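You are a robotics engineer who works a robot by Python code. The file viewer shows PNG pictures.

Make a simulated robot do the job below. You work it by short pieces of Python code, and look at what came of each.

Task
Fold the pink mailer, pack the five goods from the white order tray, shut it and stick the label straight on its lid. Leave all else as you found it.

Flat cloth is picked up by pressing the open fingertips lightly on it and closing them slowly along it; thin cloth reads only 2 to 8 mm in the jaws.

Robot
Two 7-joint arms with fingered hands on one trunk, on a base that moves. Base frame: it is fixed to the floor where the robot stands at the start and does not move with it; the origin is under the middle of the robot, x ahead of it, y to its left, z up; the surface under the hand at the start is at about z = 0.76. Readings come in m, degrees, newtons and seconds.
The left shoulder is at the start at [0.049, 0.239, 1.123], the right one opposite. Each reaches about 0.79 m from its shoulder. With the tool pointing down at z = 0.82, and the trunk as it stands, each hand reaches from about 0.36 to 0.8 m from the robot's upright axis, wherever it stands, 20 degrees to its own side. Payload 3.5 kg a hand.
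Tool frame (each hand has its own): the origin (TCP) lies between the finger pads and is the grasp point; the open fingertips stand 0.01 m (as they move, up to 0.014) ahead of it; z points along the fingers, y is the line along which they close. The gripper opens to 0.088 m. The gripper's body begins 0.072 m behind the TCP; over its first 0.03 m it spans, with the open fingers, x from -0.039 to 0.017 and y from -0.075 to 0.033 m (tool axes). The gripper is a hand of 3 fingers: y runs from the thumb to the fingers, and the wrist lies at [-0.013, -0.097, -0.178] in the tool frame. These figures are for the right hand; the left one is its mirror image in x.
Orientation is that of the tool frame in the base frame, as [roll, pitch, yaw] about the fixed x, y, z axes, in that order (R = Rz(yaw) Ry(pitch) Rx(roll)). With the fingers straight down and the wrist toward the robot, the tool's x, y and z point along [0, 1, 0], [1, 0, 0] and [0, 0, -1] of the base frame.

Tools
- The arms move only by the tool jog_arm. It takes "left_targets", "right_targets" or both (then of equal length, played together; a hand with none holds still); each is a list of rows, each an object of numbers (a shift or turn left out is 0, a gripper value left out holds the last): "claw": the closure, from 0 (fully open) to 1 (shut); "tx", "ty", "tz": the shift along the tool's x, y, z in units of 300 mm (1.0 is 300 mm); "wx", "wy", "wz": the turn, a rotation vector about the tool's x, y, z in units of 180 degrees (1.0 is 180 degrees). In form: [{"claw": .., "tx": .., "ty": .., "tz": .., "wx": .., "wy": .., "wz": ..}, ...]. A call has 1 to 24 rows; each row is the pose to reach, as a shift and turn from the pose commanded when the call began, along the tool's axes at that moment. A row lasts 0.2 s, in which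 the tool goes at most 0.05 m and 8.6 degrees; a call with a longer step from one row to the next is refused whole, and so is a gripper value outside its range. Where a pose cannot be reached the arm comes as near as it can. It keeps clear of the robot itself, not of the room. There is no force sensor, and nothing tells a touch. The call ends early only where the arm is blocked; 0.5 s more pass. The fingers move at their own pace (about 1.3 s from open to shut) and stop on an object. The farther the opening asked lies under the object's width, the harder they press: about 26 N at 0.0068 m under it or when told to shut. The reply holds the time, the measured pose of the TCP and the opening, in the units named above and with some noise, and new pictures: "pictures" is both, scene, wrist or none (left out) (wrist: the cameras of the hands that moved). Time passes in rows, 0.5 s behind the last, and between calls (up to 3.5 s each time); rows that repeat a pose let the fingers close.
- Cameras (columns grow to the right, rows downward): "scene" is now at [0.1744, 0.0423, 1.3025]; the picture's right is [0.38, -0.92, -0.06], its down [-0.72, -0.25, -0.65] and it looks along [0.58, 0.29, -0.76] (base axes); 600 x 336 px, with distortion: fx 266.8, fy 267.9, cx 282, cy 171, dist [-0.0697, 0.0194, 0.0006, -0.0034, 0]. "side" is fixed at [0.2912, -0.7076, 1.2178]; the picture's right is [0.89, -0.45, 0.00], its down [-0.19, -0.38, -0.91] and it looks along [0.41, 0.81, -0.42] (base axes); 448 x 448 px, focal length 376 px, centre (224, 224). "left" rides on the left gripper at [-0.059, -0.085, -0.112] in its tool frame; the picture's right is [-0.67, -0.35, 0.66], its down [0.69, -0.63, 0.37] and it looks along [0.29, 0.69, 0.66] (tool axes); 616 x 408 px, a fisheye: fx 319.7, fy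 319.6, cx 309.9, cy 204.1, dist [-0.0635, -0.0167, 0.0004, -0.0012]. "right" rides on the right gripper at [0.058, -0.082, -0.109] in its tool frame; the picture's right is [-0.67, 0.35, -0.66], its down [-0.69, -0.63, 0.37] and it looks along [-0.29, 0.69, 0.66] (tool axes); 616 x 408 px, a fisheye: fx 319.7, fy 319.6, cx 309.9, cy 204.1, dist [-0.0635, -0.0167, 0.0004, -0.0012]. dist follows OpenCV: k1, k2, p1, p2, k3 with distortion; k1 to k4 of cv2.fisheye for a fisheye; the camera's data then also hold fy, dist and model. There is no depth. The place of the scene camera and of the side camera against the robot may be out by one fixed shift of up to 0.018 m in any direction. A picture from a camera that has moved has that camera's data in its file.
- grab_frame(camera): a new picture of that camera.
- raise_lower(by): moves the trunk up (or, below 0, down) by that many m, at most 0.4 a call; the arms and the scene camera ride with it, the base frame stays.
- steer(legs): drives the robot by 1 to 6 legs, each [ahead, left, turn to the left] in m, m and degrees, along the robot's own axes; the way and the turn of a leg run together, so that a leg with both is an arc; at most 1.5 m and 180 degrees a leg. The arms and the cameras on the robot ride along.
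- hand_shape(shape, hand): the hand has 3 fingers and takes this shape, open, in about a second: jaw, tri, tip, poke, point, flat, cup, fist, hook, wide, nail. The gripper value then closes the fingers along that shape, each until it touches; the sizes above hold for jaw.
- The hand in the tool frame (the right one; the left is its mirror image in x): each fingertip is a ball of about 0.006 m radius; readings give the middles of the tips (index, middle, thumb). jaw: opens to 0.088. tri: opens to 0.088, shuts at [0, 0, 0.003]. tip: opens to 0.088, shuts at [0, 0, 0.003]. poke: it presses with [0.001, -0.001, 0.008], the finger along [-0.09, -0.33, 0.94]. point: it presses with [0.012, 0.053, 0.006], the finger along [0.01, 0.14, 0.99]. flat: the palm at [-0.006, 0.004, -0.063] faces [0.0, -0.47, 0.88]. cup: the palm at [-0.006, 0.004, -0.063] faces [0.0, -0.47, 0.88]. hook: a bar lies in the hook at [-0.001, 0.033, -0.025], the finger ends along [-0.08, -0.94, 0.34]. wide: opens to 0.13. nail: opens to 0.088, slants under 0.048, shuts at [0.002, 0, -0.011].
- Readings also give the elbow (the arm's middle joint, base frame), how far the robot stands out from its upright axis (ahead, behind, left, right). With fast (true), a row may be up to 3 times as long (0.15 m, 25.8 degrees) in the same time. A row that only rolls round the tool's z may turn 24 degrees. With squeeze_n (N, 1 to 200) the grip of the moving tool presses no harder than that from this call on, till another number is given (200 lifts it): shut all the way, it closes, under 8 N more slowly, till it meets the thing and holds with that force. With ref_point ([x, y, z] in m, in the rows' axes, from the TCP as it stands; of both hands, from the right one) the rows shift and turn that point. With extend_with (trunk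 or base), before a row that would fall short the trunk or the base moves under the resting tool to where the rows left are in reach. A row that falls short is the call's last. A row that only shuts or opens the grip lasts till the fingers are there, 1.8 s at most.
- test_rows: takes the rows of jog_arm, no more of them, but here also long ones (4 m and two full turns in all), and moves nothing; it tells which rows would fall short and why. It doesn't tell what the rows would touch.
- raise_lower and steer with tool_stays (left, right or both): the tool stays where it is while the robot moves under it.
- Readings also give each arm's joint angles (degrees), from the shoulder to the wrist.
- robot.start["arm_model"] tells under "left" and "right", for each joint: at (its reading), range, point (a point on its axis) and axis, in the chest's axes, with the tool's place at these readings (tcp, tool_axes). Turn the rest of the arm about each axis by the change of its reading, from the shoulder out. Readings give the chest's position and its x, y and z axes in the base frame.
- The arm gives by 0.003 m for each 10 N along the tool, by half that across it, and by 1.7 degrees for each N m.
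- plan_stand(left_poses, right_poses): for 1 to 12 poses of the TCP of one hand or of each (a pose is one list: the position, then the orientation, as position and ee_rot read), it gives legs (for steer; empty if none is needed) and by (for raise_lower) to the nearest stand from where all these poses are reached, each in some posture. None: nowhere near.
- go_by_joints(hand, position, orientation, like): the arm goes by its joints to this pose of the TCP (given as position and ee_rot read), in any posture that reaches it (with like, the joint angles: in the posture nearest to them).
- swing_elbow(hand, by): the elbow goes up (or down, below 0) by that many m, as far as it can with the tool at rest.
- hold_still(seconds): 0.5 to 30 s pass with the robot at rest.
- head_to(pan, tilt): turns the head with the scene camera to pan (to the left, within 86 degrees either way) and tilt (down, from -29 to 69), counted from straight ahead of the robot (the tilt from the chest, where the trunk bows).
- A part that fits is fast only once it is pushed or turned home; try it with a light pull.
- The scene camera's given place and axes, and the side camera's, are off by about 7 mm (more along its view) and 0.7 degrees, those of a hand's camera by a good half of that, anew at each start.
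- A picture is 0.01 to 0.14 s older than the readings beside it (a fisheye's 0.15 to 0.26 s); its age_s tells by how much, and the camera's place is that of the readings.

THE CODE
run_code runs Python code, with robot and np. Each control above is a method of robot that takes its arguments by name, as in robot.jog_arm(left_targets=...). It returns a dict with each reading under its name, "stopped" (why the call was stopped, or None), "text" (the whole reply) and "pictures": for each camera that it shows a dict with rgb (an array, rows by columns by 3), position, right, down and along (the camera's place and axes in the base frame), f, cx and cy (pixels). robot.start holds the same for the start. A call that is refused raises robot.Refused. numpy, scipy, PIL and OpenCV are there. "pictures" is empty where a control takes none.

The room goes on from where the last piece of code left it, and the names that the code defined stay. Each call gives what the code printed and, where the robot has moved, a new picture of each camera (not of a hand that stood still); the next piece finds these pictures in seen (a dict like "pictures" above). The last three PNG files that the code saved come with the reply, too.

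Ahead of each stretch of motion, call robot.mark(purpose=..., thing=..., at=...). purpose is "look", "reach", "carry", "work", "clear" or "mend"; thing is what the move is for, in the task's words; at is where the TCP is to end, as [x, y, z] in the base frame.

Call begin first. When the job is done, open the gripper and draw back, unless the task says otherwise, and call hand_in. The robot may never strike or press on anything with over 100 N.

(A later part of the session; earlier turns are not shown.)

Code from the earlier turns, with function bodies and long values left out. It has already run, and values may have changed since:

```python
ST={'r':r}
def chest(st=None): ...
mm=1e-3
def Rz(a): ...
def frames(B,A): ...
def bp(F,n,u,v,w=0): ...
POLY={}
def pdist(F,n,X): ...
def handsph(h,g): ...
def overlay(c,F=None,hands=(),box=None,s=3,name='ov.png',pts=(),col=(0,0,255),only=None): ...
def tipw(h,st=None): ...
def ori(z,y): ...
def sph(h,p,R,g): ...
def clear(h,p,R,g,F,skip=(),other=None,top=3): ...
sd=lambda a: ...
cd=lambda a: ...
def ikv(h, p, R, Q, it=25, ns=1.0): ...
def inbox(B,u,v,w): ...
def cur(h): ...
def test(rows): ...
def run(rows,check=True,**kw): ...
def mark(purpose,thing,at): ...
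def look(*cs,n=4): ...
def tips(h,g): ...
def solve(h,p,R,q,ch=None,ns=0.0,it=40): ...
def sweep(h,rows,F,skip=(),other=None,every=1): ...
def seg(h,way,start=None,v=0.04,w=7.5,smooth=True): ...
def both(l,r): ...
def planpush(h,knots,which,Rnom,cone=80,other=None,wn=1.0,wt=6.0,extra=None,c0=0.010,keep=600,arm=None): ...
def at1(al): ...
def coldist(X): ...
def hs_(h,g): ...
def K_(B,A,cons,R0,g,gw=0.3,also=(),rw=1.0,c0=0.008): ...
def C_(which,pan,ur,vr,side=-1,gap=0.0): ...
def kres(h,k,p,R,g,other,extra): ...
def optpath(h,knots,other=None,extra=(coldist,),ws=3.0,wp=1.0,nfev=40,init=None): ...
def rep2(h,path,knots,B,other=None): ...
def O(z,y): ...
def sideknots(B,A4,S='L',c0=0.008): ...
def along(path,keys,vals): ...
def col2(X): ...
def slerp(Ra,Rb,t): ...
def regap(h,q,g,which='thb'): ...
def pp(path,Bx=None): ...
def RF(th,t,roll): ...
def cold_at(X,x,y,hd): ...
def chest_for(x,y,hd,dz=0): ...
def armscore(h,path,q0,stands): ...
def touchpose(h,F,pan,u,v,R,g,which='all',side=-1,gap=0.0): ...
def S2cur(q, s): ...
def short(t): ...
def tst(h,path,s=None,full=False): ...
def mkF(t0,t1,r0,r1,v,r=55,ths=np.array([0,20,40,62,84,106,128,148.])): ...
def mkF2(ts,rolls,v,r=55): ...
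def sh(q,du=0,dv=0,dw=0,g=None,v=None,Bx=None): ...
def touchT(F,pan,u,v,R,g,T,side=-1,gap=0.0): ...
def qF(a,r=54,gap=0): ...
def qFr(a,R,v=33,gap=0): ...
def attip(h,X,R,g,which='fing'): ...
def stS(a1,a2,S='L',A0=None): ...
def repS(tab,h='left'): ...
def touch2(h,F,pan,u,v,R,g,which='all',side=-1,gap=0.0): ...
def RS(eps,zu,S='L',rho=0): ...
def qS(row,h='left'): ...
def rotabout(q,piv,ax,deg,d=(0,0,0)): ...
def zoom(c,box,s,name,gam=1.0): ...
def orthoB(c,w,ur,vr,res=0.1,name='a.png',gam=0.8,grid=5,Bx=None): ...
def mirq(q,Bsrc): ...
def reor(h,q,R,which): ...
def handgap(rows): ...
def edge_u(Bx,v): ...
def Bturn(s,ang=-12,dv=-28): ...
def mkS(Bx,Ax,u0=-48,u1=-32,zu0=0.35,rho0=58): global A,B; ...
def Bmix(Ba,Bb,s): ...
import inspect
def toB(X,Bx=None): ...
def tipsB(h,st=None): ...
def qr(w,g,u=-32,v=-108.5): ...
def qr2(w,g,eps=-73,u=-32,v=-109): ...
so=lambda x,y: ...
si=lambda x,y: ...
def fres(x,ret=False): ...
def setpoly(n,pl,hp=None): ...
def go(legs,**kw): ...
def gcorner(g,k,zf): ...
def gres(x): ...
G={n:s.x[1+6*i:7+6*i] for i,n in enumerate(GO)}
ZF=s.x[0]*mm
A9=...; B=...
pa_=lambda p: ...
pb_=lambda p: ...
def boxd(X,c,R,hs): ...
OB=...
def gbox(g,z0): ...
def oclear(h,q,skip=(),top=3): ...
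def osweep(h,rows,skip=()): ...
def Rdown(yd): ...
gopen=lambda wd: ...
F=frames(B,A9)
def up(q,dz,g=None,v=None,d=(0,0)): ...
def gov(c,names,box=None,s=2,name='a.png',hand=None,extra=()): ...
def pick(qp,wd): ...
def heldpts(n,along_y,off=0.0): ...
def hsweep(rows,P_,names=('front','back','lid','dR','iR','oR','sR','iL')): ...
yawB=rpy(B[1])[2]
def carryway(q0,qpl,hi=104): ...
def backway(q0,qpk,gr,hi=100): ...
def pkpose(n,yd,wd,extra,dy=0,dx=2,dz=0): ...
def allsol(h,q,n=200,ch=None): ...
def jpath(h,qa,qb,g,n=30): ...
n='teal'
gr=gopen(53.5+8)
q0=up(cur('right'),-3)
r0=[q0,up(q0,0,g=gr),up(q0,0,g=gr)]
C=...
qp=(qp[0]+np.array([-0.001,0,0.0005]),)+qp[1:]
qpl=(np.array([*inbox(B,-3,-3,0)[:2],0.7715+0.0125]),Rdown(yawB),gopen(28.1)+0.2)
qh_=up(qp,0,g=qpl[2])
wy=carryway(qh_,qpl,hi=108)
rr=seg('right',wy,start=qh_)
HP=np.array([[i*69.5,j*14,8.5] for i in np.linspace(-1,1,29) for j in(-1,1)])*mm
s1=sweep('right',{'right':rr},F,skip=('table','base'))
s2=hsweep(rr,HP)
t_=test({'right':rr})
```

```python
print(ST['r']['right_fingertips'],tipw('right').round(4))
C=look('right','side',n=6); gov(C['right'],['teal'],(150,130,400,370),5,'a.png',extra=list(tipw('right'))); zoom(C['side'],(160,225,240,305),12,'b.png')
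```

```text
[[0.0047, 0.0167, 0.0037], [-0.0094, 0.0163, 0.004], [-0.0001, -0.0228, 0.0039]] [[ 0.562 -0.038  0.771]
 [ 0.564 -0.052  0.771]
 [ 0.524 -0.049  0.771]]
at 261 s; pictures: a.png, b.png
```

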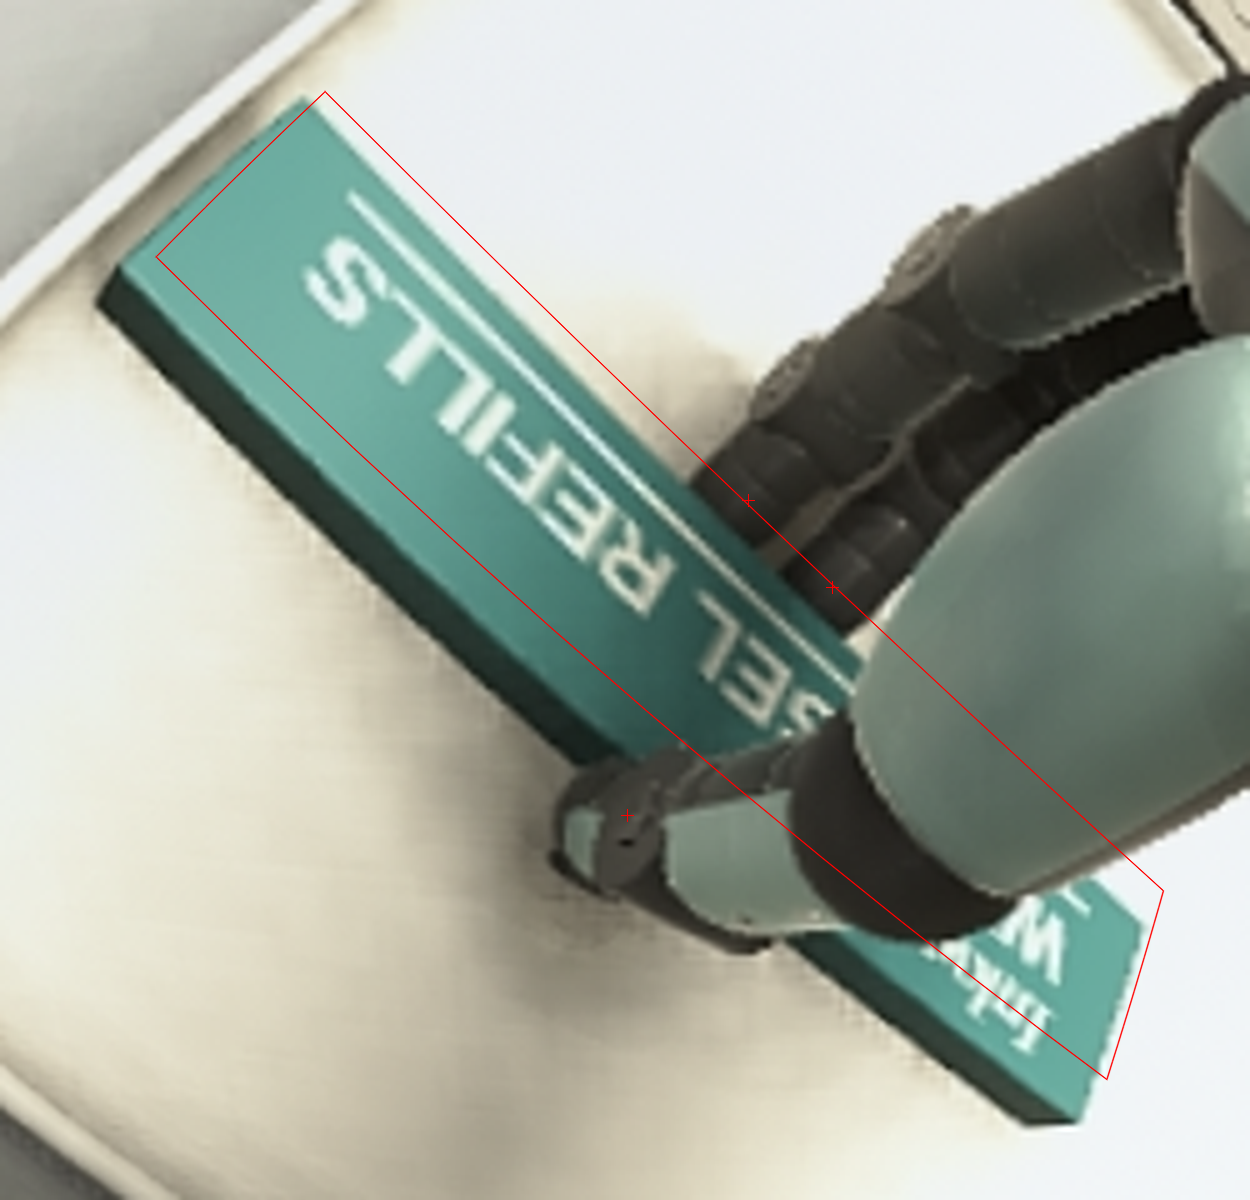

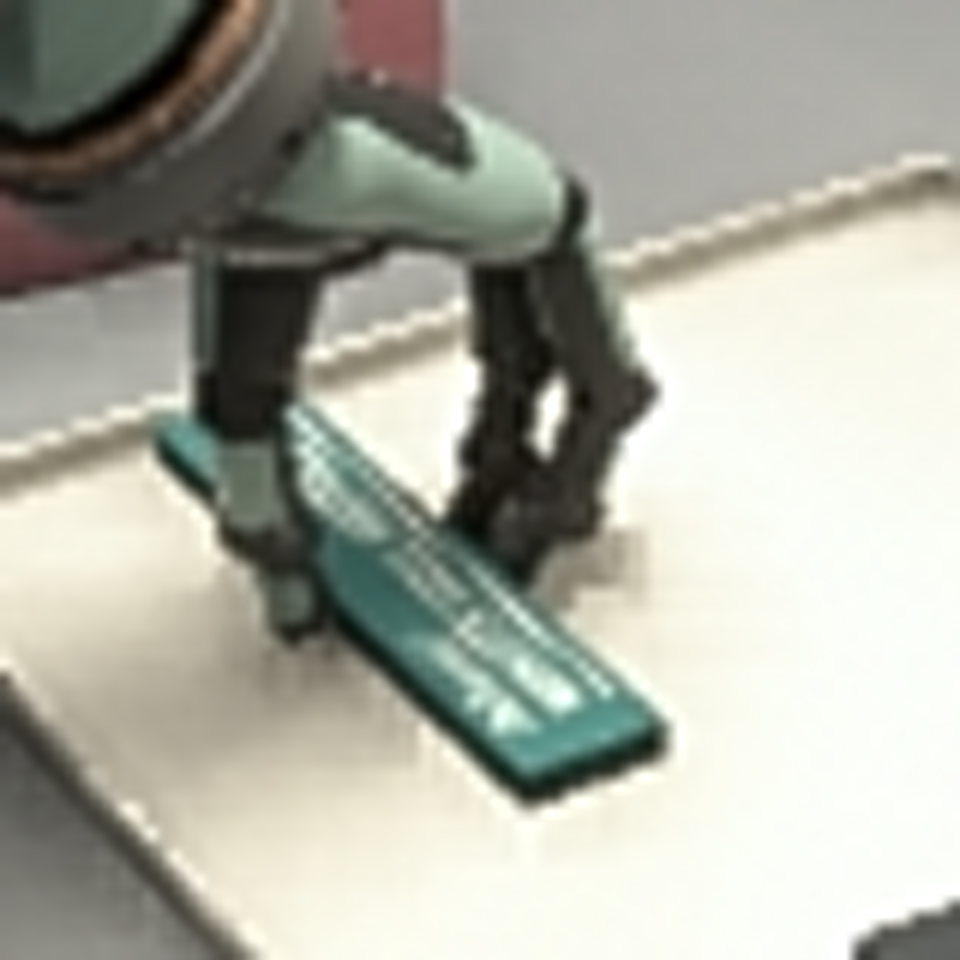

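```python
mark('carry','teal refills box (one of the five goods)',qpl[0]); run({'right':rr}); print(tipsB('right').round(1))
C=look('right','left',n=4); zoom(C['left'],(260,60,490,330),4,'a.png',0.8)
```

```text
right p [0.541 0.212 0.789] dp mm [-1.2  0.3  5. ] dR 0.4 w 0.0254 q [68.9, 26.4, -72.3, 99.4, 60.3, -108.7, 126.8]
t 264.0 chest [0.0699, 0.168, 1.1235] None
[[ 13.2   2.2  24.2]
 [ 13.6 -11.2  24.3]
 [-24.8  -2.7  24.5]]
at 264 s; pictures: scene, right, side, a.png
```

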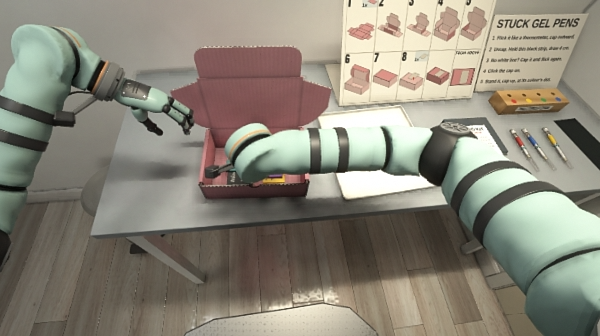

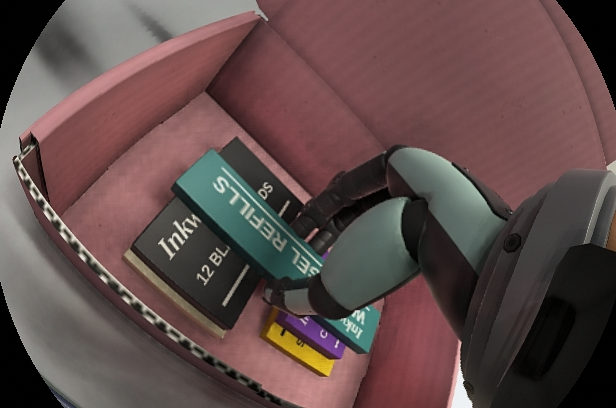

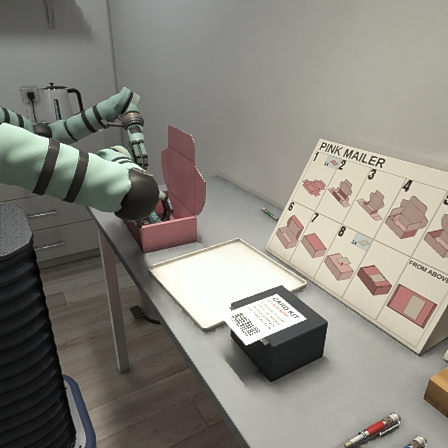

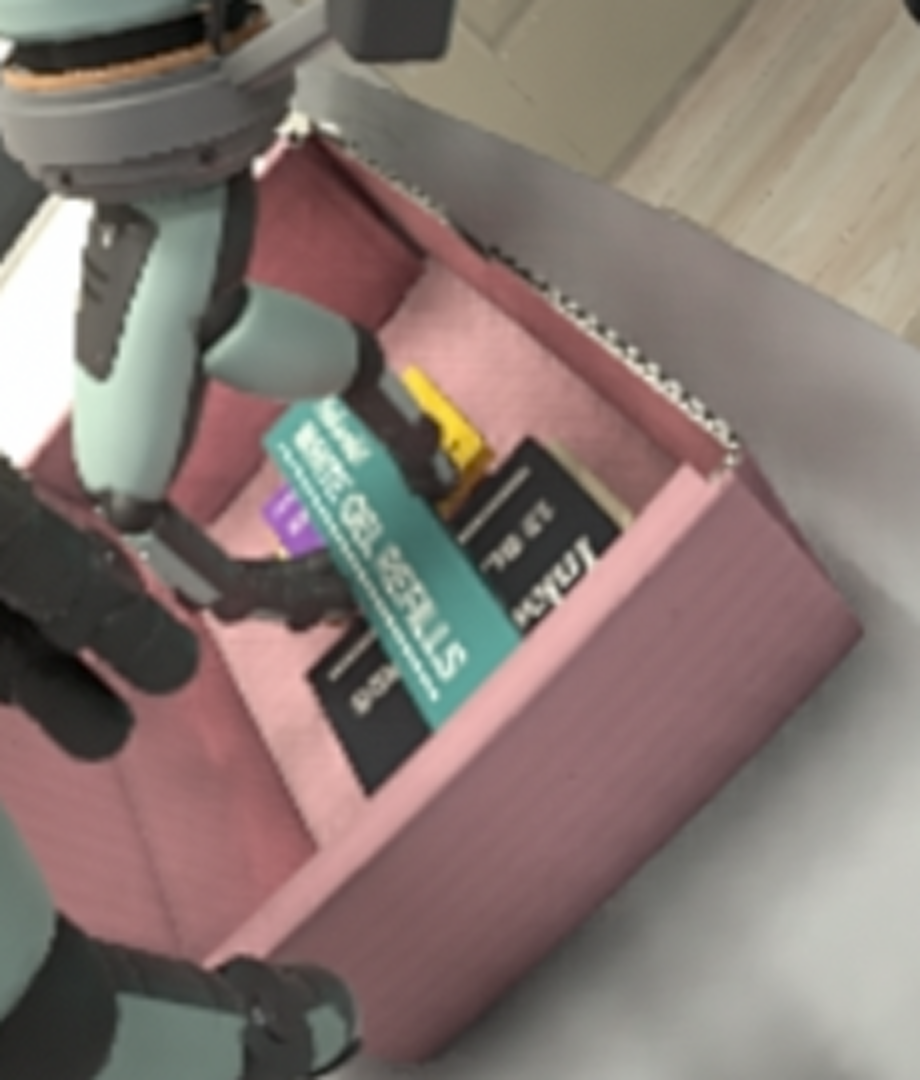

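```python
Ab=dict(A9)
def AL(phi,thd=0,tht=0): return dict(Ab,lid=180-Ab['back']-phi,dL=thd,dR=thd,tuck=tht)
def lidax(phi,Bx=None):
    Bx=Bx or B; Fq=frames(Bx,AL(phi)); H=bp(Fq,'lid',141.1,0); er=Fq['lid'][1][:,0]; ev=Bx[1][:,1]; en=Fq['lid'][1][:,2]; return H,er,ev,en
def flappose(h,phi,th,chi,beta,lam,r,d,g,off=0,Bx=None):
    s=1 if h=='left' else -1; H,er,ev,en=lidax(phi,Bx)
    f=s*ev*cd(th)+en*sd(th); m=-s*ev*sd(th)+en*cd(th)
    y=-s*ev*sd(chi)+en*cd(chi); fx=s*ev*cd(chi)+en*sd(chi)
    z=-er*cd(beta)-fx*sd(beta); z,y=z*cd(lam)+y*sd(lam),y*cd(lam)-z*sd(lam)
    R=ori(z,y); P_=H+(r*er+s*100.1*ev+d*f+off*m)*mm
    T=tips(h,g); mid=(T[:2].mean(0)+T[2])/2
    return (P_-R@mid,R,g)
H,er,ev,en=lidax(92); print(toB(H),er,en)
for chi,beta,lam in [(40,25,0),(40,25,-15),(30,30,-15),(45,30,0),(45,35,-10)]:
    for h in('left','right'):
        q=flappose(h,92,0,chi,beta,lam,98,36,0.6)
        print(chi,beta,lam,h,toB(q[0]).round(0),clear(h,*q,frames(B,AL(92)),top=4),tst(h,[up(cur(h),100),up(q,40),q]))
```

```text
[[71.974  0.    68.756]] [ 0.035 -0.     0.999] [-0.999  0.011  0.035]
40 25 0 left [[ 74. 137. 169.]] [(3.3, 'dL', 'thb'), (13.3, 'dL', 'mid'), (13.3, 'lid', 'mid'), (23.6, 'dL', 'idx')] OK
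40 25 0 right [[  74. -137.  169.]] [(3.3, 'dR', 'thb'), (13.3, 'dR', 'mid'), (13.3, 'lid', 'mid'), (23.6, 'dR', 'idx')] OK
40 25 -15 left [[ 73. 137. 168.]] [(-0.1, 'dL', 'thb'), (10.6, 'lid', 'mid'), (10.7, 'dL', 'mid'), (23.5, 'lid', 'idx')] OK
40 25 -15 right [[  73. -137.  168.]] [(-0.1, 'dR', 'thb'), (10.6, 'lid', 'mid'), (10.7, 'dR', 'mid'), (23.5, 'lid', 'idx')] OK
30 30 -15 left [[ 74. 137. 168.]] [(1.5, 'dL', 'thb'), (14.6, 'lid', 'mid'), (14.7, 'dL', 'mid'), (26.7, 'lid', 'idx')] OK
30 30 -15 right [[  74. -137.  168.]] [(1.5, 'dR', 'thb'), (14.6, 'lid', 'mid'), (14.7, 'dR', 'mid'), (26.7, 'lid', 'idx')] OK
45 30 0 left [[ 74. 137. 168.]] [(0.5, 'dL', 'thb'), (11.5, 'dL', 'mid'), (11.5, 'lid', 'mid'), (23.8, 'lid', 'idx')] OK
45 30 0 right [[  74. -137.  168.]] [(0.5, 'dR', 'thb'), (11.5, 'dR', 'mid'), (11.5, 'lid', 'mid'), (23.8, 'lid', 'idx')] OK
45 35 -10 left [[ 73. 137. 168.]] [(-3.0, 'dL', 'thb'), (9.5, 'dL', 'mid'), (9.5, 'lid', 'mid'), (21.2, 'lid', 'idx')] OK
45 35 -10 right [[  73. -137.  168.]] [(-3.0, 'dR', 'thb'), (9.5, 'dR', 'mid'), (9.5, 'lid', 'mid'), (21.2, 'lid', 'idx')] OK
at 264 s; pictures: scene, side
```

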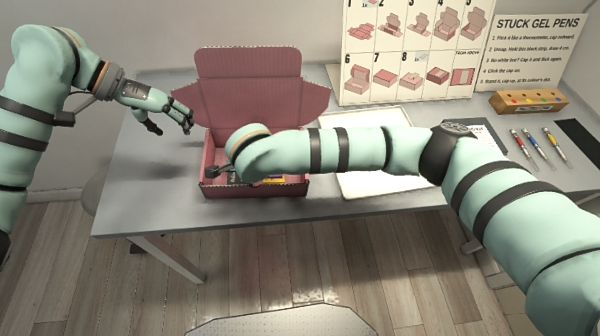

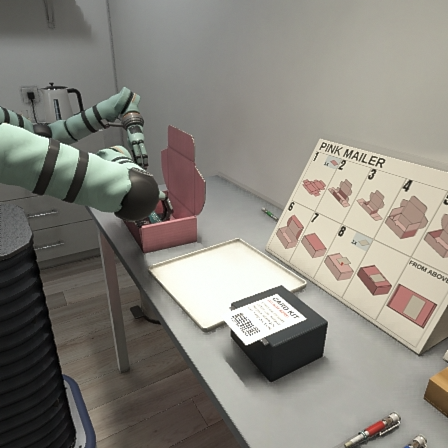

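```python
def flappose(h,phi,th,mis,beta,r,d,g,off=0,lam=0,Bx=None):
    s=1 if h=='left' else -1; H,er,ev,en=lidax(phi,Bx)
    f=s*ev*cd(th)+en*sd(th); m=-s*ev*sd(th)+en*cd(th)
    z=-er*cd(beta)-f*sd(beta); f2=f*cd(beta)-er*sd(beta); y=m*cd(mis)-f2*sd(mis)
    z,y=z*cd(lam)+y*sd(lam),y*cd(lam)-z*sd(lam)
    R=ori(z,y); P_=H+(r*er+s*100.1*ev+d*f+off*m)*mm
    T=tips(h,g); mid=(T[:2].mean(0)+T[2])/2
    return (P_-R@mid,R,g)
rP,dP=99,35
def back_z(q,dist,g=None,v=None): return (q[0]-q[1][:,2]*dist*mm,q[1],q[2] if g is None else g)+((v,) if v else ())
F=frames(B,AL(91.6))
for mis,beta in [(35,22),(40,22),(40,15)]:
  for h in('left','right'):
    q=flappose(h,91.6,0,mis,beta,rP,dP,0.58,off=-2)
    print(mis,beta,h,toB(q[0]).round(0),clear(h,*q,F,top=4),tst(h,[up(cur(h),100),back_z(q,45),q]),solve(h,*back_z(q,45)[:2],ST['r'][h+'_joint angles'],ns=0.3,it=80))
def foldtab(h,th,phi=93):
    return flappose(h,phi,th,np.interp(th,[0,20,70,110],[38,25,5,0]),20,rP,dP,1.0)
def lowtab(h,phi,th=110):
    return flappose(h,phi,th,0,np.interp(phi,[35,93],[8,20]),rP,dP,1.0)
for h in('left','right'):
    for th in(20,50,80,110): print(h,th,clear(h,*foldtab(h,th),frames(B,AL(93,th)),skip=('dL','dR'),top=3))
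    for phi in(75,55,35): print(h,'phi',phi,clear(h,*lowtab(h,phi),frames(B,AL(phi,110)),skip=('dL','dR'),top=3),oclear(h,lowtab(h,phi),top=1))
    print(tst(h,[up(cur(h),100),foldtab(h,0),foldtab(h,50),foldtab(h,110),lowtab(h,75),lowtab(h,55),lowtab(h,35)]))
print(handgap({h:[foldtab(h,110),lowtab(h,35)] for h in('left','right')}))
```

```text
35 22 left [[ 76. 137. 170.]] [(11.3, 'dL', 'thb'), (13.9, 'dL', 'mid'), (13.9, 'lid', 'mid'), (17.2, 'dL', 'idx')] left hand would fall short: row 2, 3 (row 2: joint 5 at its end (1 is at the shoulder); short by 0.028 m and 20.0 degrees; the last pose is in reach with the trunk moved by -0.05 m; with extend_with the robot looks for a place fro (array([  95.48 ,   21.83 ,  -21.554,    5.019,  163.   , -163.   ,  -54.646]), np.float64(63.932297438443186), np.float64(1.0))
35 22 right [[  76. -137.  170.]] [(11.3, 'dR', 'thb'), (13.9, 'dR', 'mid'), (13.9, 'lid', 'mid'), (17.2, 'dR', 'idx')] OK (array([ 104.102,   46.702, -110.067,   49.317,  -45.707,  113.772,    8.77 ]), np.float64(1.3348716926158465e-07), np.float64(36.93342313292881))
40 22 left [[ 76. 137. 170.]] [(10.0, 'dL', 'thb'), (11.7, 'lid', 'mid'), (11.8, 'dL', 'mid'), (16.2, 'dL', 'idx')] left hand would fall short: row 2, 3 (row 2: joint 5 at its end (1 is at the shoulder); short by 0.022 m and 14.0 degrees; the last pose is in reach with the trunk moved by -0.15 m; with extend_with the robot looks for a place fro (array([  99.302,   21.716,  -24.862,    3.   ,  163.   , -163.   ,  -59.788]), np.float64(57.23832406369685), np.float64(1.0))
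40 22 right [[  76. -137.  170.]] [(10.0, 'dR', 'thb'), (11.7, 'lid', 'mid'), (11.8, 'dR', 'mid'), (16.2, 'dR', 'idx')] OK (array([ 104.069,   48.471, -110.165,   51.89 ,  -41.759,  109.161,   14.807]), np.float64(5.619571557152251e-08), np.float64(36.834732068733175))
40 15 left [[ 76. 136. 170.]] [(10.2, 'dL', 'thb'), (11.1, 'lid', 'mid'), (11.2, 'dL', 'mid'), (16.3, 'dL', 'idx')] left hand would fall short: row 2, 3 (row 2: joint 5 at its end (1 is at the shoulder); short by 0.02 m and 13.0 degrees; the last pose is in reach with the trunk moved by -0.15 m; with extend_with the robot looks for a place from (array([  95.155,   21.757,  -25.759,    9.774,  163.   , -163.   ,  -52.246]), np.float64(39.48730378173179), np.float64(1.0))
40 15 right [[  76. -136.  170.]] [(10.2, 'dR', 'thb'), (11.1, 'lid', 'mid'), (11.2, 'dR', 'mid'), (16.3, 'dR', 'idx')] OK (array([  76.717,   34.595,  -26.554,   50.684,  163.   , -148.724,  -39.864]), np.float64(4.159297841559956), np.float64(1.0))
left 20 [(18.5, 'lid', 'mid'), (27.5, 'tuck', 'mid'), (31.6, 'lid', 'idx')]
left 50 [(19.8, 'lid', 'mid'), (30.9, 'lid', 'thb'), (31.8, 'tuck', 'mid')]
left 80 [(20.9, 'lid', 'mid'), (30.1, 'lid', 'thb'), (30.7, 'tuck', 'mid')]
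left 110 [(13.4, 'lid', 'mid'), (15.7, 'tuck', 'mid'), (27.2, 'tuck', 'palm')]
left phi 75 [(11.7, 'lid', 'mid'), (13.8, 'tuck', 'mid'), (22.9, 'tuck', 'palm')] [(288.1, 'rimL', 'mid')]
left phi 55 [(9.8, 'lid', 'mid'), (11.2, 'tuck', 'mid'), (18.0, 'tuck', 'palm')] [(278.8, 'rimL', 'idx')]
left phi 35 [(7.9, 'lid', 'mid'), (8.6, 'tuck', 'mid'), (13.1, 'tuck', 'palm')] [(264.3, 'rimN', 'idx')]
left hand would fall short: row 2 (row 2: joint 6 at its end (1 is at the shoulder); short by 0.017 m and 8.0 degrees; another posture of the arm reaches the last pose; with extend_with the robot looks for a place from which the r
right 20 [(18.5, 'lid', 'mid'), (27.5, 'tuck', 'mid'), (31.6, 'lid', 'idx')]
right 50 [(19.8, 'lid', 'mid'), (30.9, 'lid', 'thb'), (31.8, 'tuck', 'mid')]
right 80 [(20.9, 'lid', 'mid'), (30.1, 'lid', 'thb'), (30.7, 'tuck', 'mid')]
right 110 [(13.4, 'lid', 'mid'), (15.7, 'tuck', 'mid'), (27.2, 'tuck', 'palm')]
right phi 75 [(11.7, 'lid', 'mid'), (13.8, 'tuck', 'mid'), (22.9, 'tuck', 'palm')] [(161.8, 'rimL', 'thb')]
right phi 55 [(9.8, 'lid', 'mid'), (11.2, 'tuck', 'mid'), (18.0, 'tuck', 'palm')] [(142.4, 'rimL', 'thb')]
right phi 35 [(7.9, 'lid', 'mid'), (8.6, 'tuck', 'mid'), (13.1, 'tuck', 'palm')] [(100.4, 'rimN', 'cam')]
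OK
[85, 93]
at 264 s; pictures: scene, side
```

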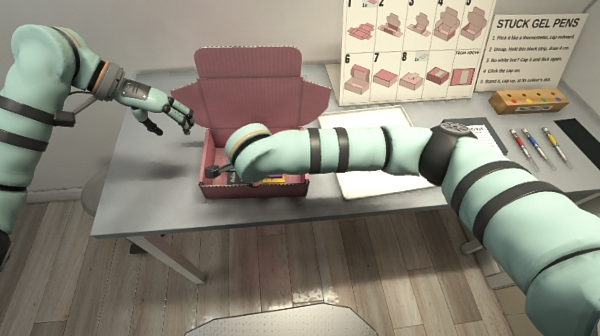

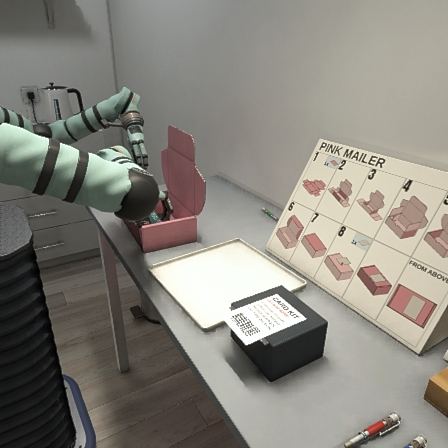

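```python
def tr(h,path,q=None,ns=0.4,pr=False,ch=None):
    # follow a list of poses with my own IK, return end joints, worst error, worst margin
    s_=seg(h,path[1:],start=path[0][:3]); ch=ch or chest(); Q=np.array([q if q is not None else ST['r'][h+'_joint angles']],float); E=0; M=99
    for i,(p,R,g) in enumerate(s_):
        Q,e,mg,ps=ikv(h,((p-ch[0])@ch[1])[None],(ch[1].T@R)[None],Q,it=10,ns=ns); E=max(E,e[0]); M=min(M,mg[0])
        if pr and i%3==0: print(i,Q[0].round(),round(e[0]),round(mg[0]),np.round(ch[1]@ps[0,3]+ch[0],2))
    return Q[0].round(),round(E,1),round(M),np.round(ch[1]@ps[0,3]+ch[0],2)
for mis,beta,lam in [(40,15,0),(50,15,0),(50,10,-10),(40,10,-15),(55,10,-5),(45,0,-10),(45,5,-20)]:
  for h in('left','right'):
    s=1 if h=='left' else -1
    q=flappose(h,91.6,0,mis,beta,rP,dP,0.5,off=-2,lam=lam); q1=back_z(q,40)
    via=(inbox(B,10,s*150,205),slerp(cur(h)[1],q[1],0.7),0.5)
    print(mis,beta,lam,h,clear(h,*q,F,top=3),tr(h,[cur(h),up(cur(h),90 if s<0 else 10),via,q1]))
```

```text
40 15 0 left [(11.6, 'lid', 'mid'), (11.7, 'dL', 'mid'), (12.3, 'dL', 'thb')] (array([ 100.,   19.,  -32.,    3.,  163., -163.,  -61.]), np.float64(36.7), 1, array([0.41, 0.41, 1.16]))
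40 15 0 right [(11.6, 'lid', 'mid'), (11.7, 'dR', 'mid'), (12.3, 'dR', 'thb')] (array([  76.,   35.,  -27.,   51.,  163., -147.,  -41.]), np.float64(0.0), 1, array([ 0.44, -0.12,  1.06]))
50 15 0 left [(6.6, 'lid', 'mid'), (6.7, 'dL', 'mid'), (8.8, 'dL', 'thb')] (array([  93.,   22.,  -22.,   12.,  157., -161.,  -51.]), np.float64(8.7), 3, array([0.41, 0.44, 1.13]))
50 15 0 right [(6.6, 'lid', 'mid'), (6.7, 'dR', 'mid'), (8.8, 'dR', 'thb')] (array([  75.,   40.,  -33.,   57.,  158., -130.,  -45.]), np.float64(0.0), 6, array([ 0.43, -0.15,  1.06]))
50 10 -10 left [(5.7, 'lid', 'mid'), (5.8, 'dL', 'mid'), (7.6, 'dL', 'thb')] (array([  87.,   29.,  -38.,   40.,  152., -143.,  -48.]), np.float64(0.0), 12, array([0.4 , 0.48, 1.1 ]))
50 10 -10 right [(5.7, 'lid', 'mid'), (5.8, 'dR', 'mid'), (7.6, 'dR', 'thb')] (array([  79.,   43.,  -44.,   66.,  149., -121.,  -43.]), np.float64(0.0), 15, array([ 0.44, -0.15,  1.09]))
40 10 -15 left [(9.5, 'dL', 'thb'), (10.3, 'lid', 'mid'), (10.4, 'dL', 'mid')] (array([  87.,   31.,  -42.,   47.,  152., -143.,  -54.]), np.float64(0.0), 12, array([0.4 , 0.48, 1.1 ]))
40 10 -15 right [(9.5, 'dR', 'thb'), (10.3, 'lid', 'mid'), (10.4, 'dR', 'mid')] (array([  82.,   43.,  -47.,   69.,  148., -124.,  -48.]), np.float64(0.0), 16, array([ 0.44, -0.15,  1.1 ]))
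55 10 -5 left [(3.6, 'lid', 'mid'), (3.7, 'dL', 'mid'), (5.6, 'tuck', 'mid')] (array([  88.,   27.,  -34.,   32.,  154., -146.,  -47.]), np.float64(0.0), 10, array([0.4 , 0.47, 1.1 ]))
55 10 -5 right [(3.6, 'lid', 'mid'), (3.7, 'dR', 'mid'), (5.6, 'tuck', 'mid')] (array([  78.,   43.,  -41.,   64.,  151., -120.,  -41.]), np.float64(0.0), 13, array([ 0.44, -0.16,  1.08]))
45 0 -10 left [(2.8, 'tuck', 'palm'), (7.9, 'tuck', 'mid'), (8.6, 'dL', 'mid')] (array([  92.,   27.,  -48.,   38.,  153., -146.,  -48.]), np.float64(0.0), 10, array([0.4 , 0.45, 1.12]))
45 0 -10 right [(2.8, 'tuck', 'palm'), (7.9, 'tuck', 'mid'), (8.6, 'dR', 'mid')] (array([  85.,   39.,  -50.,   61.,  151., -130.,  -38.]), np.float64(0.0), 13, array([ 0.45, -0.12,  1.1 ]))
45 5 -20 left [(5.7, 'tuck', 'palm'), (7.9, 'lid', 'mid'), (8.0, 'dL', 'mid')] (array([  86.,   32.,  -44.,   56.,  143., -138.,  -47.]), np.float64(0.0), 18, array([0.4 , 0.49, 1.1 ]))
45 5 -20 right [(5.7, 'tuck', 'palm'), (7.9, 'lid', 'mid'), (8.0, 'dR', 'mid')] (array([  84.,   42.,  -50.,   72.,  142., -123.,  -38.]), np.float64(0.0), 22, array([ 0.44, -0.14,  1.1 ]))
at 264 s; pictures: none, as the robot has not moved
```

```python
def chs_(s):
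    x0,y0,h0=ST['r']['robot x, y, heading']; c,Rc=chest(); Q=Rz(s[2]-h0)
    return (np.array([s[0],s[1],s[3] if len(s)>3 else 0])+Q@(c-np.array([x0,y0,0])),Q@Rc)
def tuckpose(phi,th,tau,dt,g,v=0,yaw=0,gap=0,Bx=None):
    Fq=frames(Bx or B,AL(phi,90,th)); X=bp(Fq,'tuck',278.7+dt,v)-Fq['tuck'][1][:,2]*(7.25+gap)*mm
    R=Rz(yaw)@O((sd(tau),0,-cd(tau)),(cd(tau),0,sd(tau)))
    return attip('right',X,R,g,'fing')
now=tuple(ST['r']['robot x, y, heading'])
for s_ in [now,(0.09,0.205,0),(0.12,0.205,0)]:
  ch=chs_(s_)
  for mis,beta in [(40,15),(50,15),(62,15)]:
    o=[]
    for h in('left','right'):
        s=1 if h=='left' else -1
        q=flappose(h,91.6,0,mis,beta,rP,dP,0.45,off=0); q1=back_z(q,35)
        via=(inbox(B,10,s*150,205),slerp(cur(h)[1],q[1],0.7),0.5)
        a=tr(h,[up(cur(h),90 if s<0 else 10),via,q1],ch=ch); b=tr(h,[q1,q,foldtab(h,50),foldtab(h,110),lowtab(h,70),lowtab(h,35)],q=a[0],ch=ch)
        o.append((a[1:3],b[0].tolist(),b[1:3]))
    print(s_,mis,beta,clear('left',*flappose('left',91.6,0,mis,beta,rP,dP,0.45),F,top=3)); print('    ',o)
for s_ in [now,(0.0,0.19,3),(-0.06,0.18,3)]:
    for yaw in(0,25):
        print(s_,yaw,tr('right',[tuckpose(35,0,-19,42,0.8,0,yaw),tuckpose(35,60,41,42,0.8,0,yaw),tuckpose(20,100,38,42,0.6,0,yaw)],ch=chs_(s_)))
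```

```text
(0.0448, 0.1625, 5.7) 40 15 [(11.5, 'dL', 'thb'), (13.9, 'lid', 'mid'), (14.0, 'dL', 'mid')]
     [((np.float64(35.4), 1), [35.0, 6.0, 146.0, 3.0, 163.0, -131.0, -19.0], (np.float64(1273.9), 1)), ((np.float64(0.0), 2), [18.0, 35.0, -43.0, 130.0, -8.0, -53.0, 7.0], (np.float64(0.0), 10))]
(0.0448, 0.1625, 5.7) 50 15 [(8.1, 'dL', 'thb'), (8.5, 'dL', 'mid'), (8.5, 'lid', 'mid')]
     [((np.float64(6.7), 3), [11.0, 28.0, -25.0, 125.0, 34.0, -38.0, -46.0], (np.float64(4.8), 9)), ((np.float64(0.0), 7), [23.0, 39.0, -48.0, 130.0, -10.0, -56.0, 15.0], (np.float64(0.0), 11))]
(0.0448, 0.1625, 5.7) 62 15 [(2.1, 'dL', 'mid'), (2.1, 'lid', 'mid'), (4.0, 'dL', 'thb')]
     [((np.float64(0.0), 10), [13.0, 31.0, -27.0, 125.0, 30.0, -37.0, -41.0], (np.float64(0.0), 17)), ((np.float64(0.0), 12), [26.0, 42.0, -52.0, 130.0, -11.0, -59.0, 22.0], (np.float64(0.0), 11))]
(0.09, 0.205, 0) 40 15 [(11.5, 'dL', 'thb'), (13.9, 'lid', 'mid'), (14.0, 'dL', 'mid')]
     [((np.float64(38.4), 1), [7.0, 36.0, -36.0, 135.0, 2.0, -41.0, -14.0], (np.float64(0.0), 2)), ((np.float64(16.9), 1), [11.0, 36.0, -42.0, 135.0, -6.0, -47.0, -3.0], (np.float64(0.0), 5))]
(0.09, 0.205, 0) 50 15 [(8.1, 'dL', 'thb'), (8.5, 'dL', 'mid'), (8.5, 'lid', 'mid')]
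     [((np.float64(0.0), 2), [6.0, 34.0, -34.0, 135.0, 5.0, -41.0, -18.0], (np.float64(0.0), 5)), ((np.float64(0.0), 4), [13.0, 39.0, -44.0, 135.0, -8.0, -49.0, 2.0], (np.float64(0.0), 5))]
(0.09, 0.205, 0) 62 15 [(2.1, 'dL', 'mid'), (2.1, 'lid', 'mid'), (4.0, 'dL', 'thb')]
     [((np.float64(0.0), 11), [5.0, 34.0, -34.0, 135.0, 5.0, -41.0, -18.0], (np.float64(0.0), 5)), ((np.float64(0.0), 10), [17.0, 42.0, -48.0, 136.0, -11.0, -51.0, 10.0], (np.float64(0.0), 5))]
(0.12, 0.205, 0) 40 15 [(11.5, 'dL', 'thb'), (13.9, 'lid', 'mid'), (14.0, 'dL', 'mid')]
     [((np.float64(29.0), 1), [-2.0, 31.0, -33.0, 139.0, 5.0, -40.0, -25.0], (np.float64(13.4), 1)), ((np.float64(9.3), 1), [3.0, 32.0, -40.0, 139.0, -6.0, -46.0, -12.0], (np.float64(10.4), 1))]
(0.12, 0.205, 0) 50 15 [(8.1, 'dL', 'thb'), (8.5, 'dL', 'mid'), (8.5, 'lid', 'mid')]
     [((np.float64(0.0), 3), [-3.0, 29.0, -32.0, 139.0, 8.0, -40.0, -29.0], (np.float64(12.3), 1)), ((np.float64(0.0), 5), [4.0, 34.0, -42.0, 139.0, -8.0, -47.0, -7.0], (np.float64(11.6), 1))]
(0.12, 0.205, 0) 62 15 [(2.1, 'dL', 'mid'), (2.1, 'lid', 'mid'), (4.0, 'dL', 'thb')]
     [((np.float64(0.0), 11), [-4.0, 28.0, -31.0, 139.0, 9.0, -40.0, -31.0], (np.float64(11.9), 1)), ((np.float64(0.0), 7), [6.0, 36.0, -44.0, 139.0, -10.0, -48.0, -3.0], (np.float64(12.7), 1))]
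(0.0448, 0.1625, 5.7) 0 (array([ 141.,  -22., -136.,  112.,   92.,  -94.,  171.]), np.float64(143.6), 1, array([0.29, 0.2 , 1.21]))
(0.0448, 0.1625, 5.7) 25 (array([  61.,   34.,  -94.,  126.,    5., -108.,  131.]), np.float64(0.0), 7, array([ 0.39, -0.14,  0.96]))
(0.0, 0.19, 3) 0 (array([  61.,   22.,  -87.,  113.,   27., -136.,  149.]), np.float64(0.0), 8, array([ 0.33, -0.07,  0.94]))
(0.0, 0.19, 3) 25 (array([ 54.,  39., -82., 122.,  -4., -87., 116.]), np.float64(0.0), 11, array([ 0.31, -0.16,  0.95]))
(-0.06, 0.18, 3) 0 (array([  68.,   23.,  -87.,  103.,   26., -121.,  145.]), np.float64(0.0), 26, array([ 0.3 , -0.07,  0.97]))
(-0.06, 0.18, 3) 25 (array([ 54.,  37., -75., 111.,  -4., -74., 108.]), np.float64(0.0), 23, array([ 0.25, -0.16,  0.95]))
at 264 s; pictures: none, as the robot has not moved
```

```python
def gcon(mis): return 1-((14.5+9*sd(mis))/cd(mis)-12.5)/87
def thumbpose(h,phi,th,mis,beta,r,d,g=None,gq=None,lam=0,dn=0,Bx=None):
    s=1 if h=='left' else -1; H,er,ev,en=lidax(phi,Bx)
    f=s*ev*cd(th)+en*sd(th); m=-s*ev*sd(th)+en*cd(th)
    R=flappose(h,phi,th,mis,beta,r,d,1,lam=lam,Bx=Bx)[1]; gq=gcon(mis) if gq is None else gq
    X=H+(r*er+s*100.1*ev+d*f-(7.25+dn)*m)*mm
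    return (X-R@tips(h,gq)[2],R,gq if g is None else g)
rT,dT=97,44
TAB=[(0,58,0.66),(15,58,0.68),(30,55,0.74),(45,47,0.83),(60,36,0.93),(75,25,1.0),(90,14,1.0),(110,0,1.0)]
def ftab(h,i,phi=None):
    th,mis,g=TAB[i]; return thumbpose(h,np.interp(th,[0,30],[91.6,93.5]) if phi is None else phi,th,mis,np.interp(th,[0,110],[16,20]),rT,dT,g,lam=np.interp(th,[0,45],[-3,0]))
WY={}
for h in('left','right'):
    s=1 if h=='left' else -1; q=ftab(h,0); qo=(q[0],q[1],0.45)
    print(h,toB(q[0]).round(0),clear(h,*q,F,top=4),clear(h,*qo,F,top=4))
    a=sh(qo,-3,s*24,2); b=sh(qo,-38,s*34,0)
    if h=='left': WY[h]=[(b[0],slerp(cur(h)[1],q[1],0.7),0.45),a+(0.025,),qo+(0.012,)]
    else:
        q0=up(cur(h),-1,g=gopen(28+12))
        WY[h]=[up(q0,16,v=0.016),(inbox(B,-8,-22,100),slerp(q0[1],q[1],0.12),0.5),(inbox(B,-5,-110,150),slerp(q0[1],q[1],0.5),0.45),(b[0],slerp(q0[1],q[1],0.88),0.45),a+(0.025,),qo+(0.012,)]
rR=seg('right',WY['right'],start=q0); rL=seg('left',WY['left'])
rL=[cur('left')]*(len(rR)-len(rL))+rL
rows=both(rL,rR); print(len(rR),test(rows)); 
for h in rows: print(h,sweep(h,rows,F),osweep(h,rows[h])[:1],tr(h,[cur(h)]+WY[h]+[ftab(h,i) for i in range(8)]))
print(min(handgap(rows)))
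for i in range(8): print(TAB[i],toB(ftab('left',i)[0]).round(0),clear('left',*ftab('left',i)[:2],gcon(TAB[i][1]),frames(B,AL(93.5 if i>1 else 92,TAB[i][0])),top=4))
```

```text
left [[ 71. 127. 172.]] [(-2.7, 'dL', 'thb'), (1.7, 'lid', 'mid'), (1.8, 'dL', 'mid'), (6.0, 'tuck', 'mid')] [(1.0, 'dL', 'thb'), (5.6, 'lid', 'mid'), (6.1, 'dL', 'mid'), (6.5, 'tuck', 'mid')]
right [[  71. -127.  172.]] [(-2.7, 'dR', 'thb'), (1.7, 'lid', 'mid'), (1.8, 'dR', 'mid'), (6.0, 'tuck', 'mid')] [(1.0, 'dR', 'thb'), (5.6, 'lid', 'mid'), (6.1, 'dR', 'mid'), (6.5, 'tuck', 'mid')]
20 every row is in reach
left [((1.0, 'dL', 'thb'), 19), ((3.5, 'dL', 'thb'), 18), ((10.5, 'dL', 'thb'), 17)] [((309.7, 'rimL', 'mid'), 19)] (array([ 58.,  35., -28., 102.,  90., -97.,   1.]), np.float64(0.0), 13, array([0.33, 0.55, 0.98]))
right [((1.0, 'dR', 'thb'), 19), ((4.4, 'dR', 'thb'), 18), ((11.4, 'dR', 'thb'), 17)] [((135.5, 'rimL', 'thb'), 9)] (array([ 66.,  49., -46., 111.,  84., -83.,  23.]), np.float64(0.0), 12, array([ 0.41, -0.2 ,  1.04]))
84
(0, 58, 0.66) [[ 71. 127. 172.]] [(-3.5, 'dL', 'thb'), (2.4, 'dL', 'mid'), (2.4, 'lid', 'mid'), (7.0, 'tuck', 'mid')]
(15, 58, 0.68) [[ 66. 125. 173.]] [(-1.5, 'dL', 'thb'), (0.9, 'lid', 'mid'), (1.0, 'dL', 'mid'), (4.0, 'tuck', 'mid')]
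(30, 55, 0.74) [[ 60. 123. 173.]] [(-2.2, 'dL', 'thb'), (4.5, 'dL', 'mid'), (4.5, 'lid', 'mid'), (7.1, 'tuck', 'mid')]
(45, 47, 0.83) [[ 52. 121. 173.]] [(-1.4, 'dL', 'thb'), (10.4, 'dL', 'mid'), (10.4, 'lid', 'mid'), (12.5, 'tuck', 'mid')]
(60, 36, 0.93) [[ 44. 116. 173.]] [(-0.6, 'dL', 'thb'), (11.9, 'dL', 'mid'), (13.5, 'dL', 'idx'), (17.2, 'lid', 'mid')]
(75, 25, 1.0) [[ 38. 108. 172.]] [(0.2, 'dL', 'thb'), (11.9, 'dL', 'idx'), (12.1, 'dL', 'mid'), (22.0, 'lid', 'mid')]
(90, 14, 1.0) [[ 35.  98. 172.]] [(0.8, 'dL', 'thb'), (9.9, 'dL', 'idx'), (12.4, 'dL', 'mid'), (23.8, 'lid', 'mid')]
(110, 0, 1.0) [[ 36.  84. 171.]] [(1.4, 'dL', 'thb'), (5.9, 'dL', 'idx'), (12.5, 'dL', 'mid'), (20.8, 'lid', 'mid')]
at 264 s; pictures: scene, side
```

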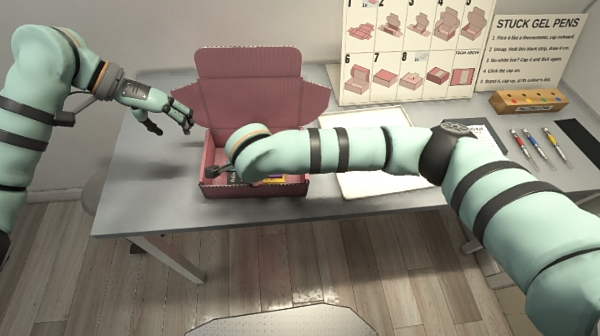

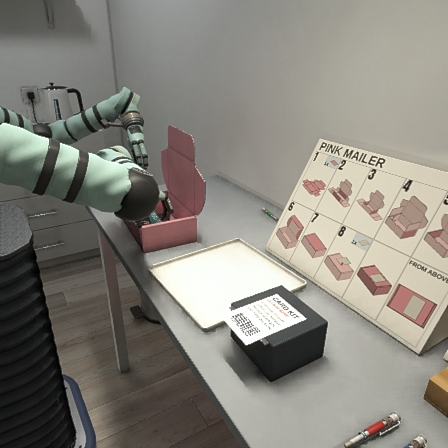

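```python
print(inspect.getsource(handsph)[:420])
q=ftab('left',7); Fq=frames(B,AL(93.5,110)); t_,R_=Fq['dL']
print(gcon(0),((tips('left',gcon(0))@q[1].T+q[0]-t_)@R_/mm).round(1))
X,rr_,lab=sph('left',q[0],q[1],gcon(0)); print(((X[lab=='idx']-t_)@R_/mm).round(1)[:3],pdist(Fq,'dL',X[lab=='idx'])[:3])
print(POLY['dL']/mm)
```

```text
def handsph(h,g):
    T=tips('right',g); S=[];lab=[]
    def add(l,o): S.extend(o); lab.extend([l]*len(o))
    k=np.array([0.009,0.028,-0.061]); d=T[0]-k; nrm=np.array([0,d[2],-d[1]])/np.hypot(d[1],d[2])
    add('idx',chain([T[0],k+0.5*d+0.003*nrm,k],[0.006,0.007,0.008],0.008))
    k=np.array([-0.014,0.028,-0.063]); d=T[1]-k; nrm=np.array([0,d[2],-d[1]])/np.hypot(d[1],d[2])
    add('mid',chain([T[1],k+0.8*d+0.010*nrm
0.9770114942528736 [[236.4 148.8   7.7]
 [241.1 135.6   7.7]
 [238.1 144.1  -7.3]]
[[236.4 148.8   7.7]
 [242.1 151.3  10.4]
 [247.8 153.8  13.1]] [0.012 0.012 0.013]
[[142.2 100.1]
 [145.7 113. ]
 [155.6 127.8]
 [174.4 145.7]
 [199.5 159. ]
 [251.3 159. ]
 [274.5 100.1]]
at 264 s; pictures: none, as the robot has not moved
```

```python
for k,a in POLY.items():
    ar=np.sum(a[:,0]*np.roll(a[:,1],-1)-a[:,1]*np.roll(a[:,0],-1))
    if ar<0: POLY[k]=a[::-1].copy(); print('flipped',k)
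for i in range(8): print(TAB[i],clear('left',*ftab('left',i)[:2],gcon(TAB[i][1]),frames(B,AL(93.5 if i>1 else 92,TAB[i][0])),top=4))
for h in rows: print(h,sweep(h,rows,F))
for g in (0.45,0.35):
    q=ftab('left',0); print(g,clear('left',*sh(q,1.5,0,0)[:2],g,F,top=4))
```

```text
flipped dL
flipped dR
(0, 58, 0.66) [(-3.6, 'dL', 'thb'), (1.4, 'dL', 'mid'), (2.4, 'lid', 'mid'), (7.0, 'tuck', 'mid')]
(15, 58, 0.68) [(-1.6, 'dL', 'thb'), (-0.3, 'dL', 'mid'), (0.9, 'lid', 'mid'), (4.0, 'tuck', 'mid')]
(30, 55, 0.74) [(-2.3, 'dL', 'thb'), (0.7, 'dL', 'mid'), (4.5, 'lid', 'mid'), (7.1, 'tuck', 'mid')]
(45, 47, 0.83) [(-1.5, 'dL', 'thb'), (0.8, 'dL', 'mid'), (10.4, 'lid', 'mid'), (10.9, 'dL', 'idx')]
(60, 36, 0.93) [(-0.6, 'dL', 'thb'), (0.8, 'dL', 'mid'), (9.0, 'dL', 'idx'), (17.2, 'lid', 'mid')]
(75, 25, 1.0) [(0.1, 'dL', 'thb'), (0.9, 'dL', 'mid'), (6.7, 'dL', 'idx'), (22.0, 'lid', 'mid')]
(90, 14, 1.0) [(0.5, 'dL', 'thb'), (0.9, 'dL', 'mid'), (4.3, 'dL', 'idx'), (23.8, 'lid', 'mid')]
(110, 0, 1.0) [(0.5, 'dL', 'thb'), (0.9, 'dL', 'idx'), (0.9, 'dL', 'mid'), (20.8, 'lid', 'mid')]
left [((1.0, 'dL', 'thb'), 19), ((3.5, 'dL', 'thb'), 18), ((8.1, 'dL', 'mid'), 17)]
right [((1.0, 'dR', 'thb'), 19), ((4.4, 'dR', 'thb'), 18), ((8.4, 'dR', 'mid'), 17)]
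0.45 [(2.5, 'dL', 'thb'), (4.1, 'lid', 'mid'), (4.7, 'dL', 'mid'), (5.1, 'tuck', 'mid')]
0.35 [(4.3, 'dL', 'thb'), (5.4, 'tuck', 'mid'), (6.5, 'lid', 'mid'), (8.3, 'dL', 'mid')]
at 264 s; pictures: none, as the robot has not moved
```

```python
for h in('left','right'):
    s=1 if h=='left' else -1; q=ftab(h,0); qo=sh(q,1.5,0,0,g=0.35)
    a=sh(qo,-2,s*24,2); b=sh(qo,-36,s*36,0)
    if h=='left': WY[h]=[(b[0],slerp(cur(h)[1],q[1],0.75),0.38),a+(0.025,)]
    else:
        q0=up(cur(h),-1,g=gopen(28+12))
        WY[h]=[up(q0,16,v=0.016),(inbox(B,-8,-22,100),slerp(q0[1],q[1],0.12),0.5),(inbox(B,-5,-110,150),slerp(q0[1],q[1],0.5),0.42),(b[0],slerp(q0[1],q[1],0.9),0.35),a+(0.025,)]
rR=seg('right',WY['right'],start=q0); rL=seg('left',WY['left'])
rL=[cur('left')]*(len(rR)-len(rL))+rL
rows=both(rL,rR); sw={h:sweep(h,rows,F) for h in rows}; print(len(rR),sw,min(handgap(rows)))
if min(v[0][0][0] for v in sw.values())>4:
    mark('clear','teal refills box (one of the five goods)',rR[1][0]); run({'right':[q0,q0]},check=False)
    del OB['teal']
    mark('reach','dust flaps of the lid',rR[-1][0]); run(rows,squeeze_n=15)
    C=look('left','right','scene','side',n=6)
    for h in('left','right'): overlay(C[h],F,(),None,2,h+'.png',pts=list(tipw(h)),only=('lid','dL','dR','tuck'))
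    overlay(C['scene'],F,(),(130,0,400,210),4,'a.png',only=('lid','dL','dR','tuck','front'),pts=list(tipw('left'))+list(tipw('right')))
```

```text
18 {'left': [((8.5, 'dL', 'mid'), 17), ((26.7, 'dL', 'thb'), 16), ((39.7, 'dL', 'thb'), 15)], 'right': [((8.5, 'dR', 'mid'), 17), ((24.2, 'back', 'mid'), 0), ((26.2, 'lid', 'mid'), 1)]} 84
right p [0.543 0.212 0.788] dp mm [0.3 0.8 5.2] dR 0.6 w 0.0308 q [68.8, 26.3, -72.4, 99.3, 59.9, -108.4, 126.7]
t 264.9 chest [0.0698, 0.168, 1.1233] None
left p [0.619 0.366 0.934] dp mm [ 1.3  1.6 -1.2] dR 0.2 w 0.0569 q [80.7, 28.3, -26.8, 34.1, 152.3, -143.5, -49.7]
right p [0.615 0.063 0.935] dp mm [0.6 0.2 0.1] dR 0.1 w 0.0574 q [74.8, 50.9, -51.8, 67.7, 156.6, -102.6, -56.8]
t 269.9 chest [0.071, 0.1667, 1.1221] None
at 270 s; pictures: scene, right, left, side, left.png, right.png, a.png
```

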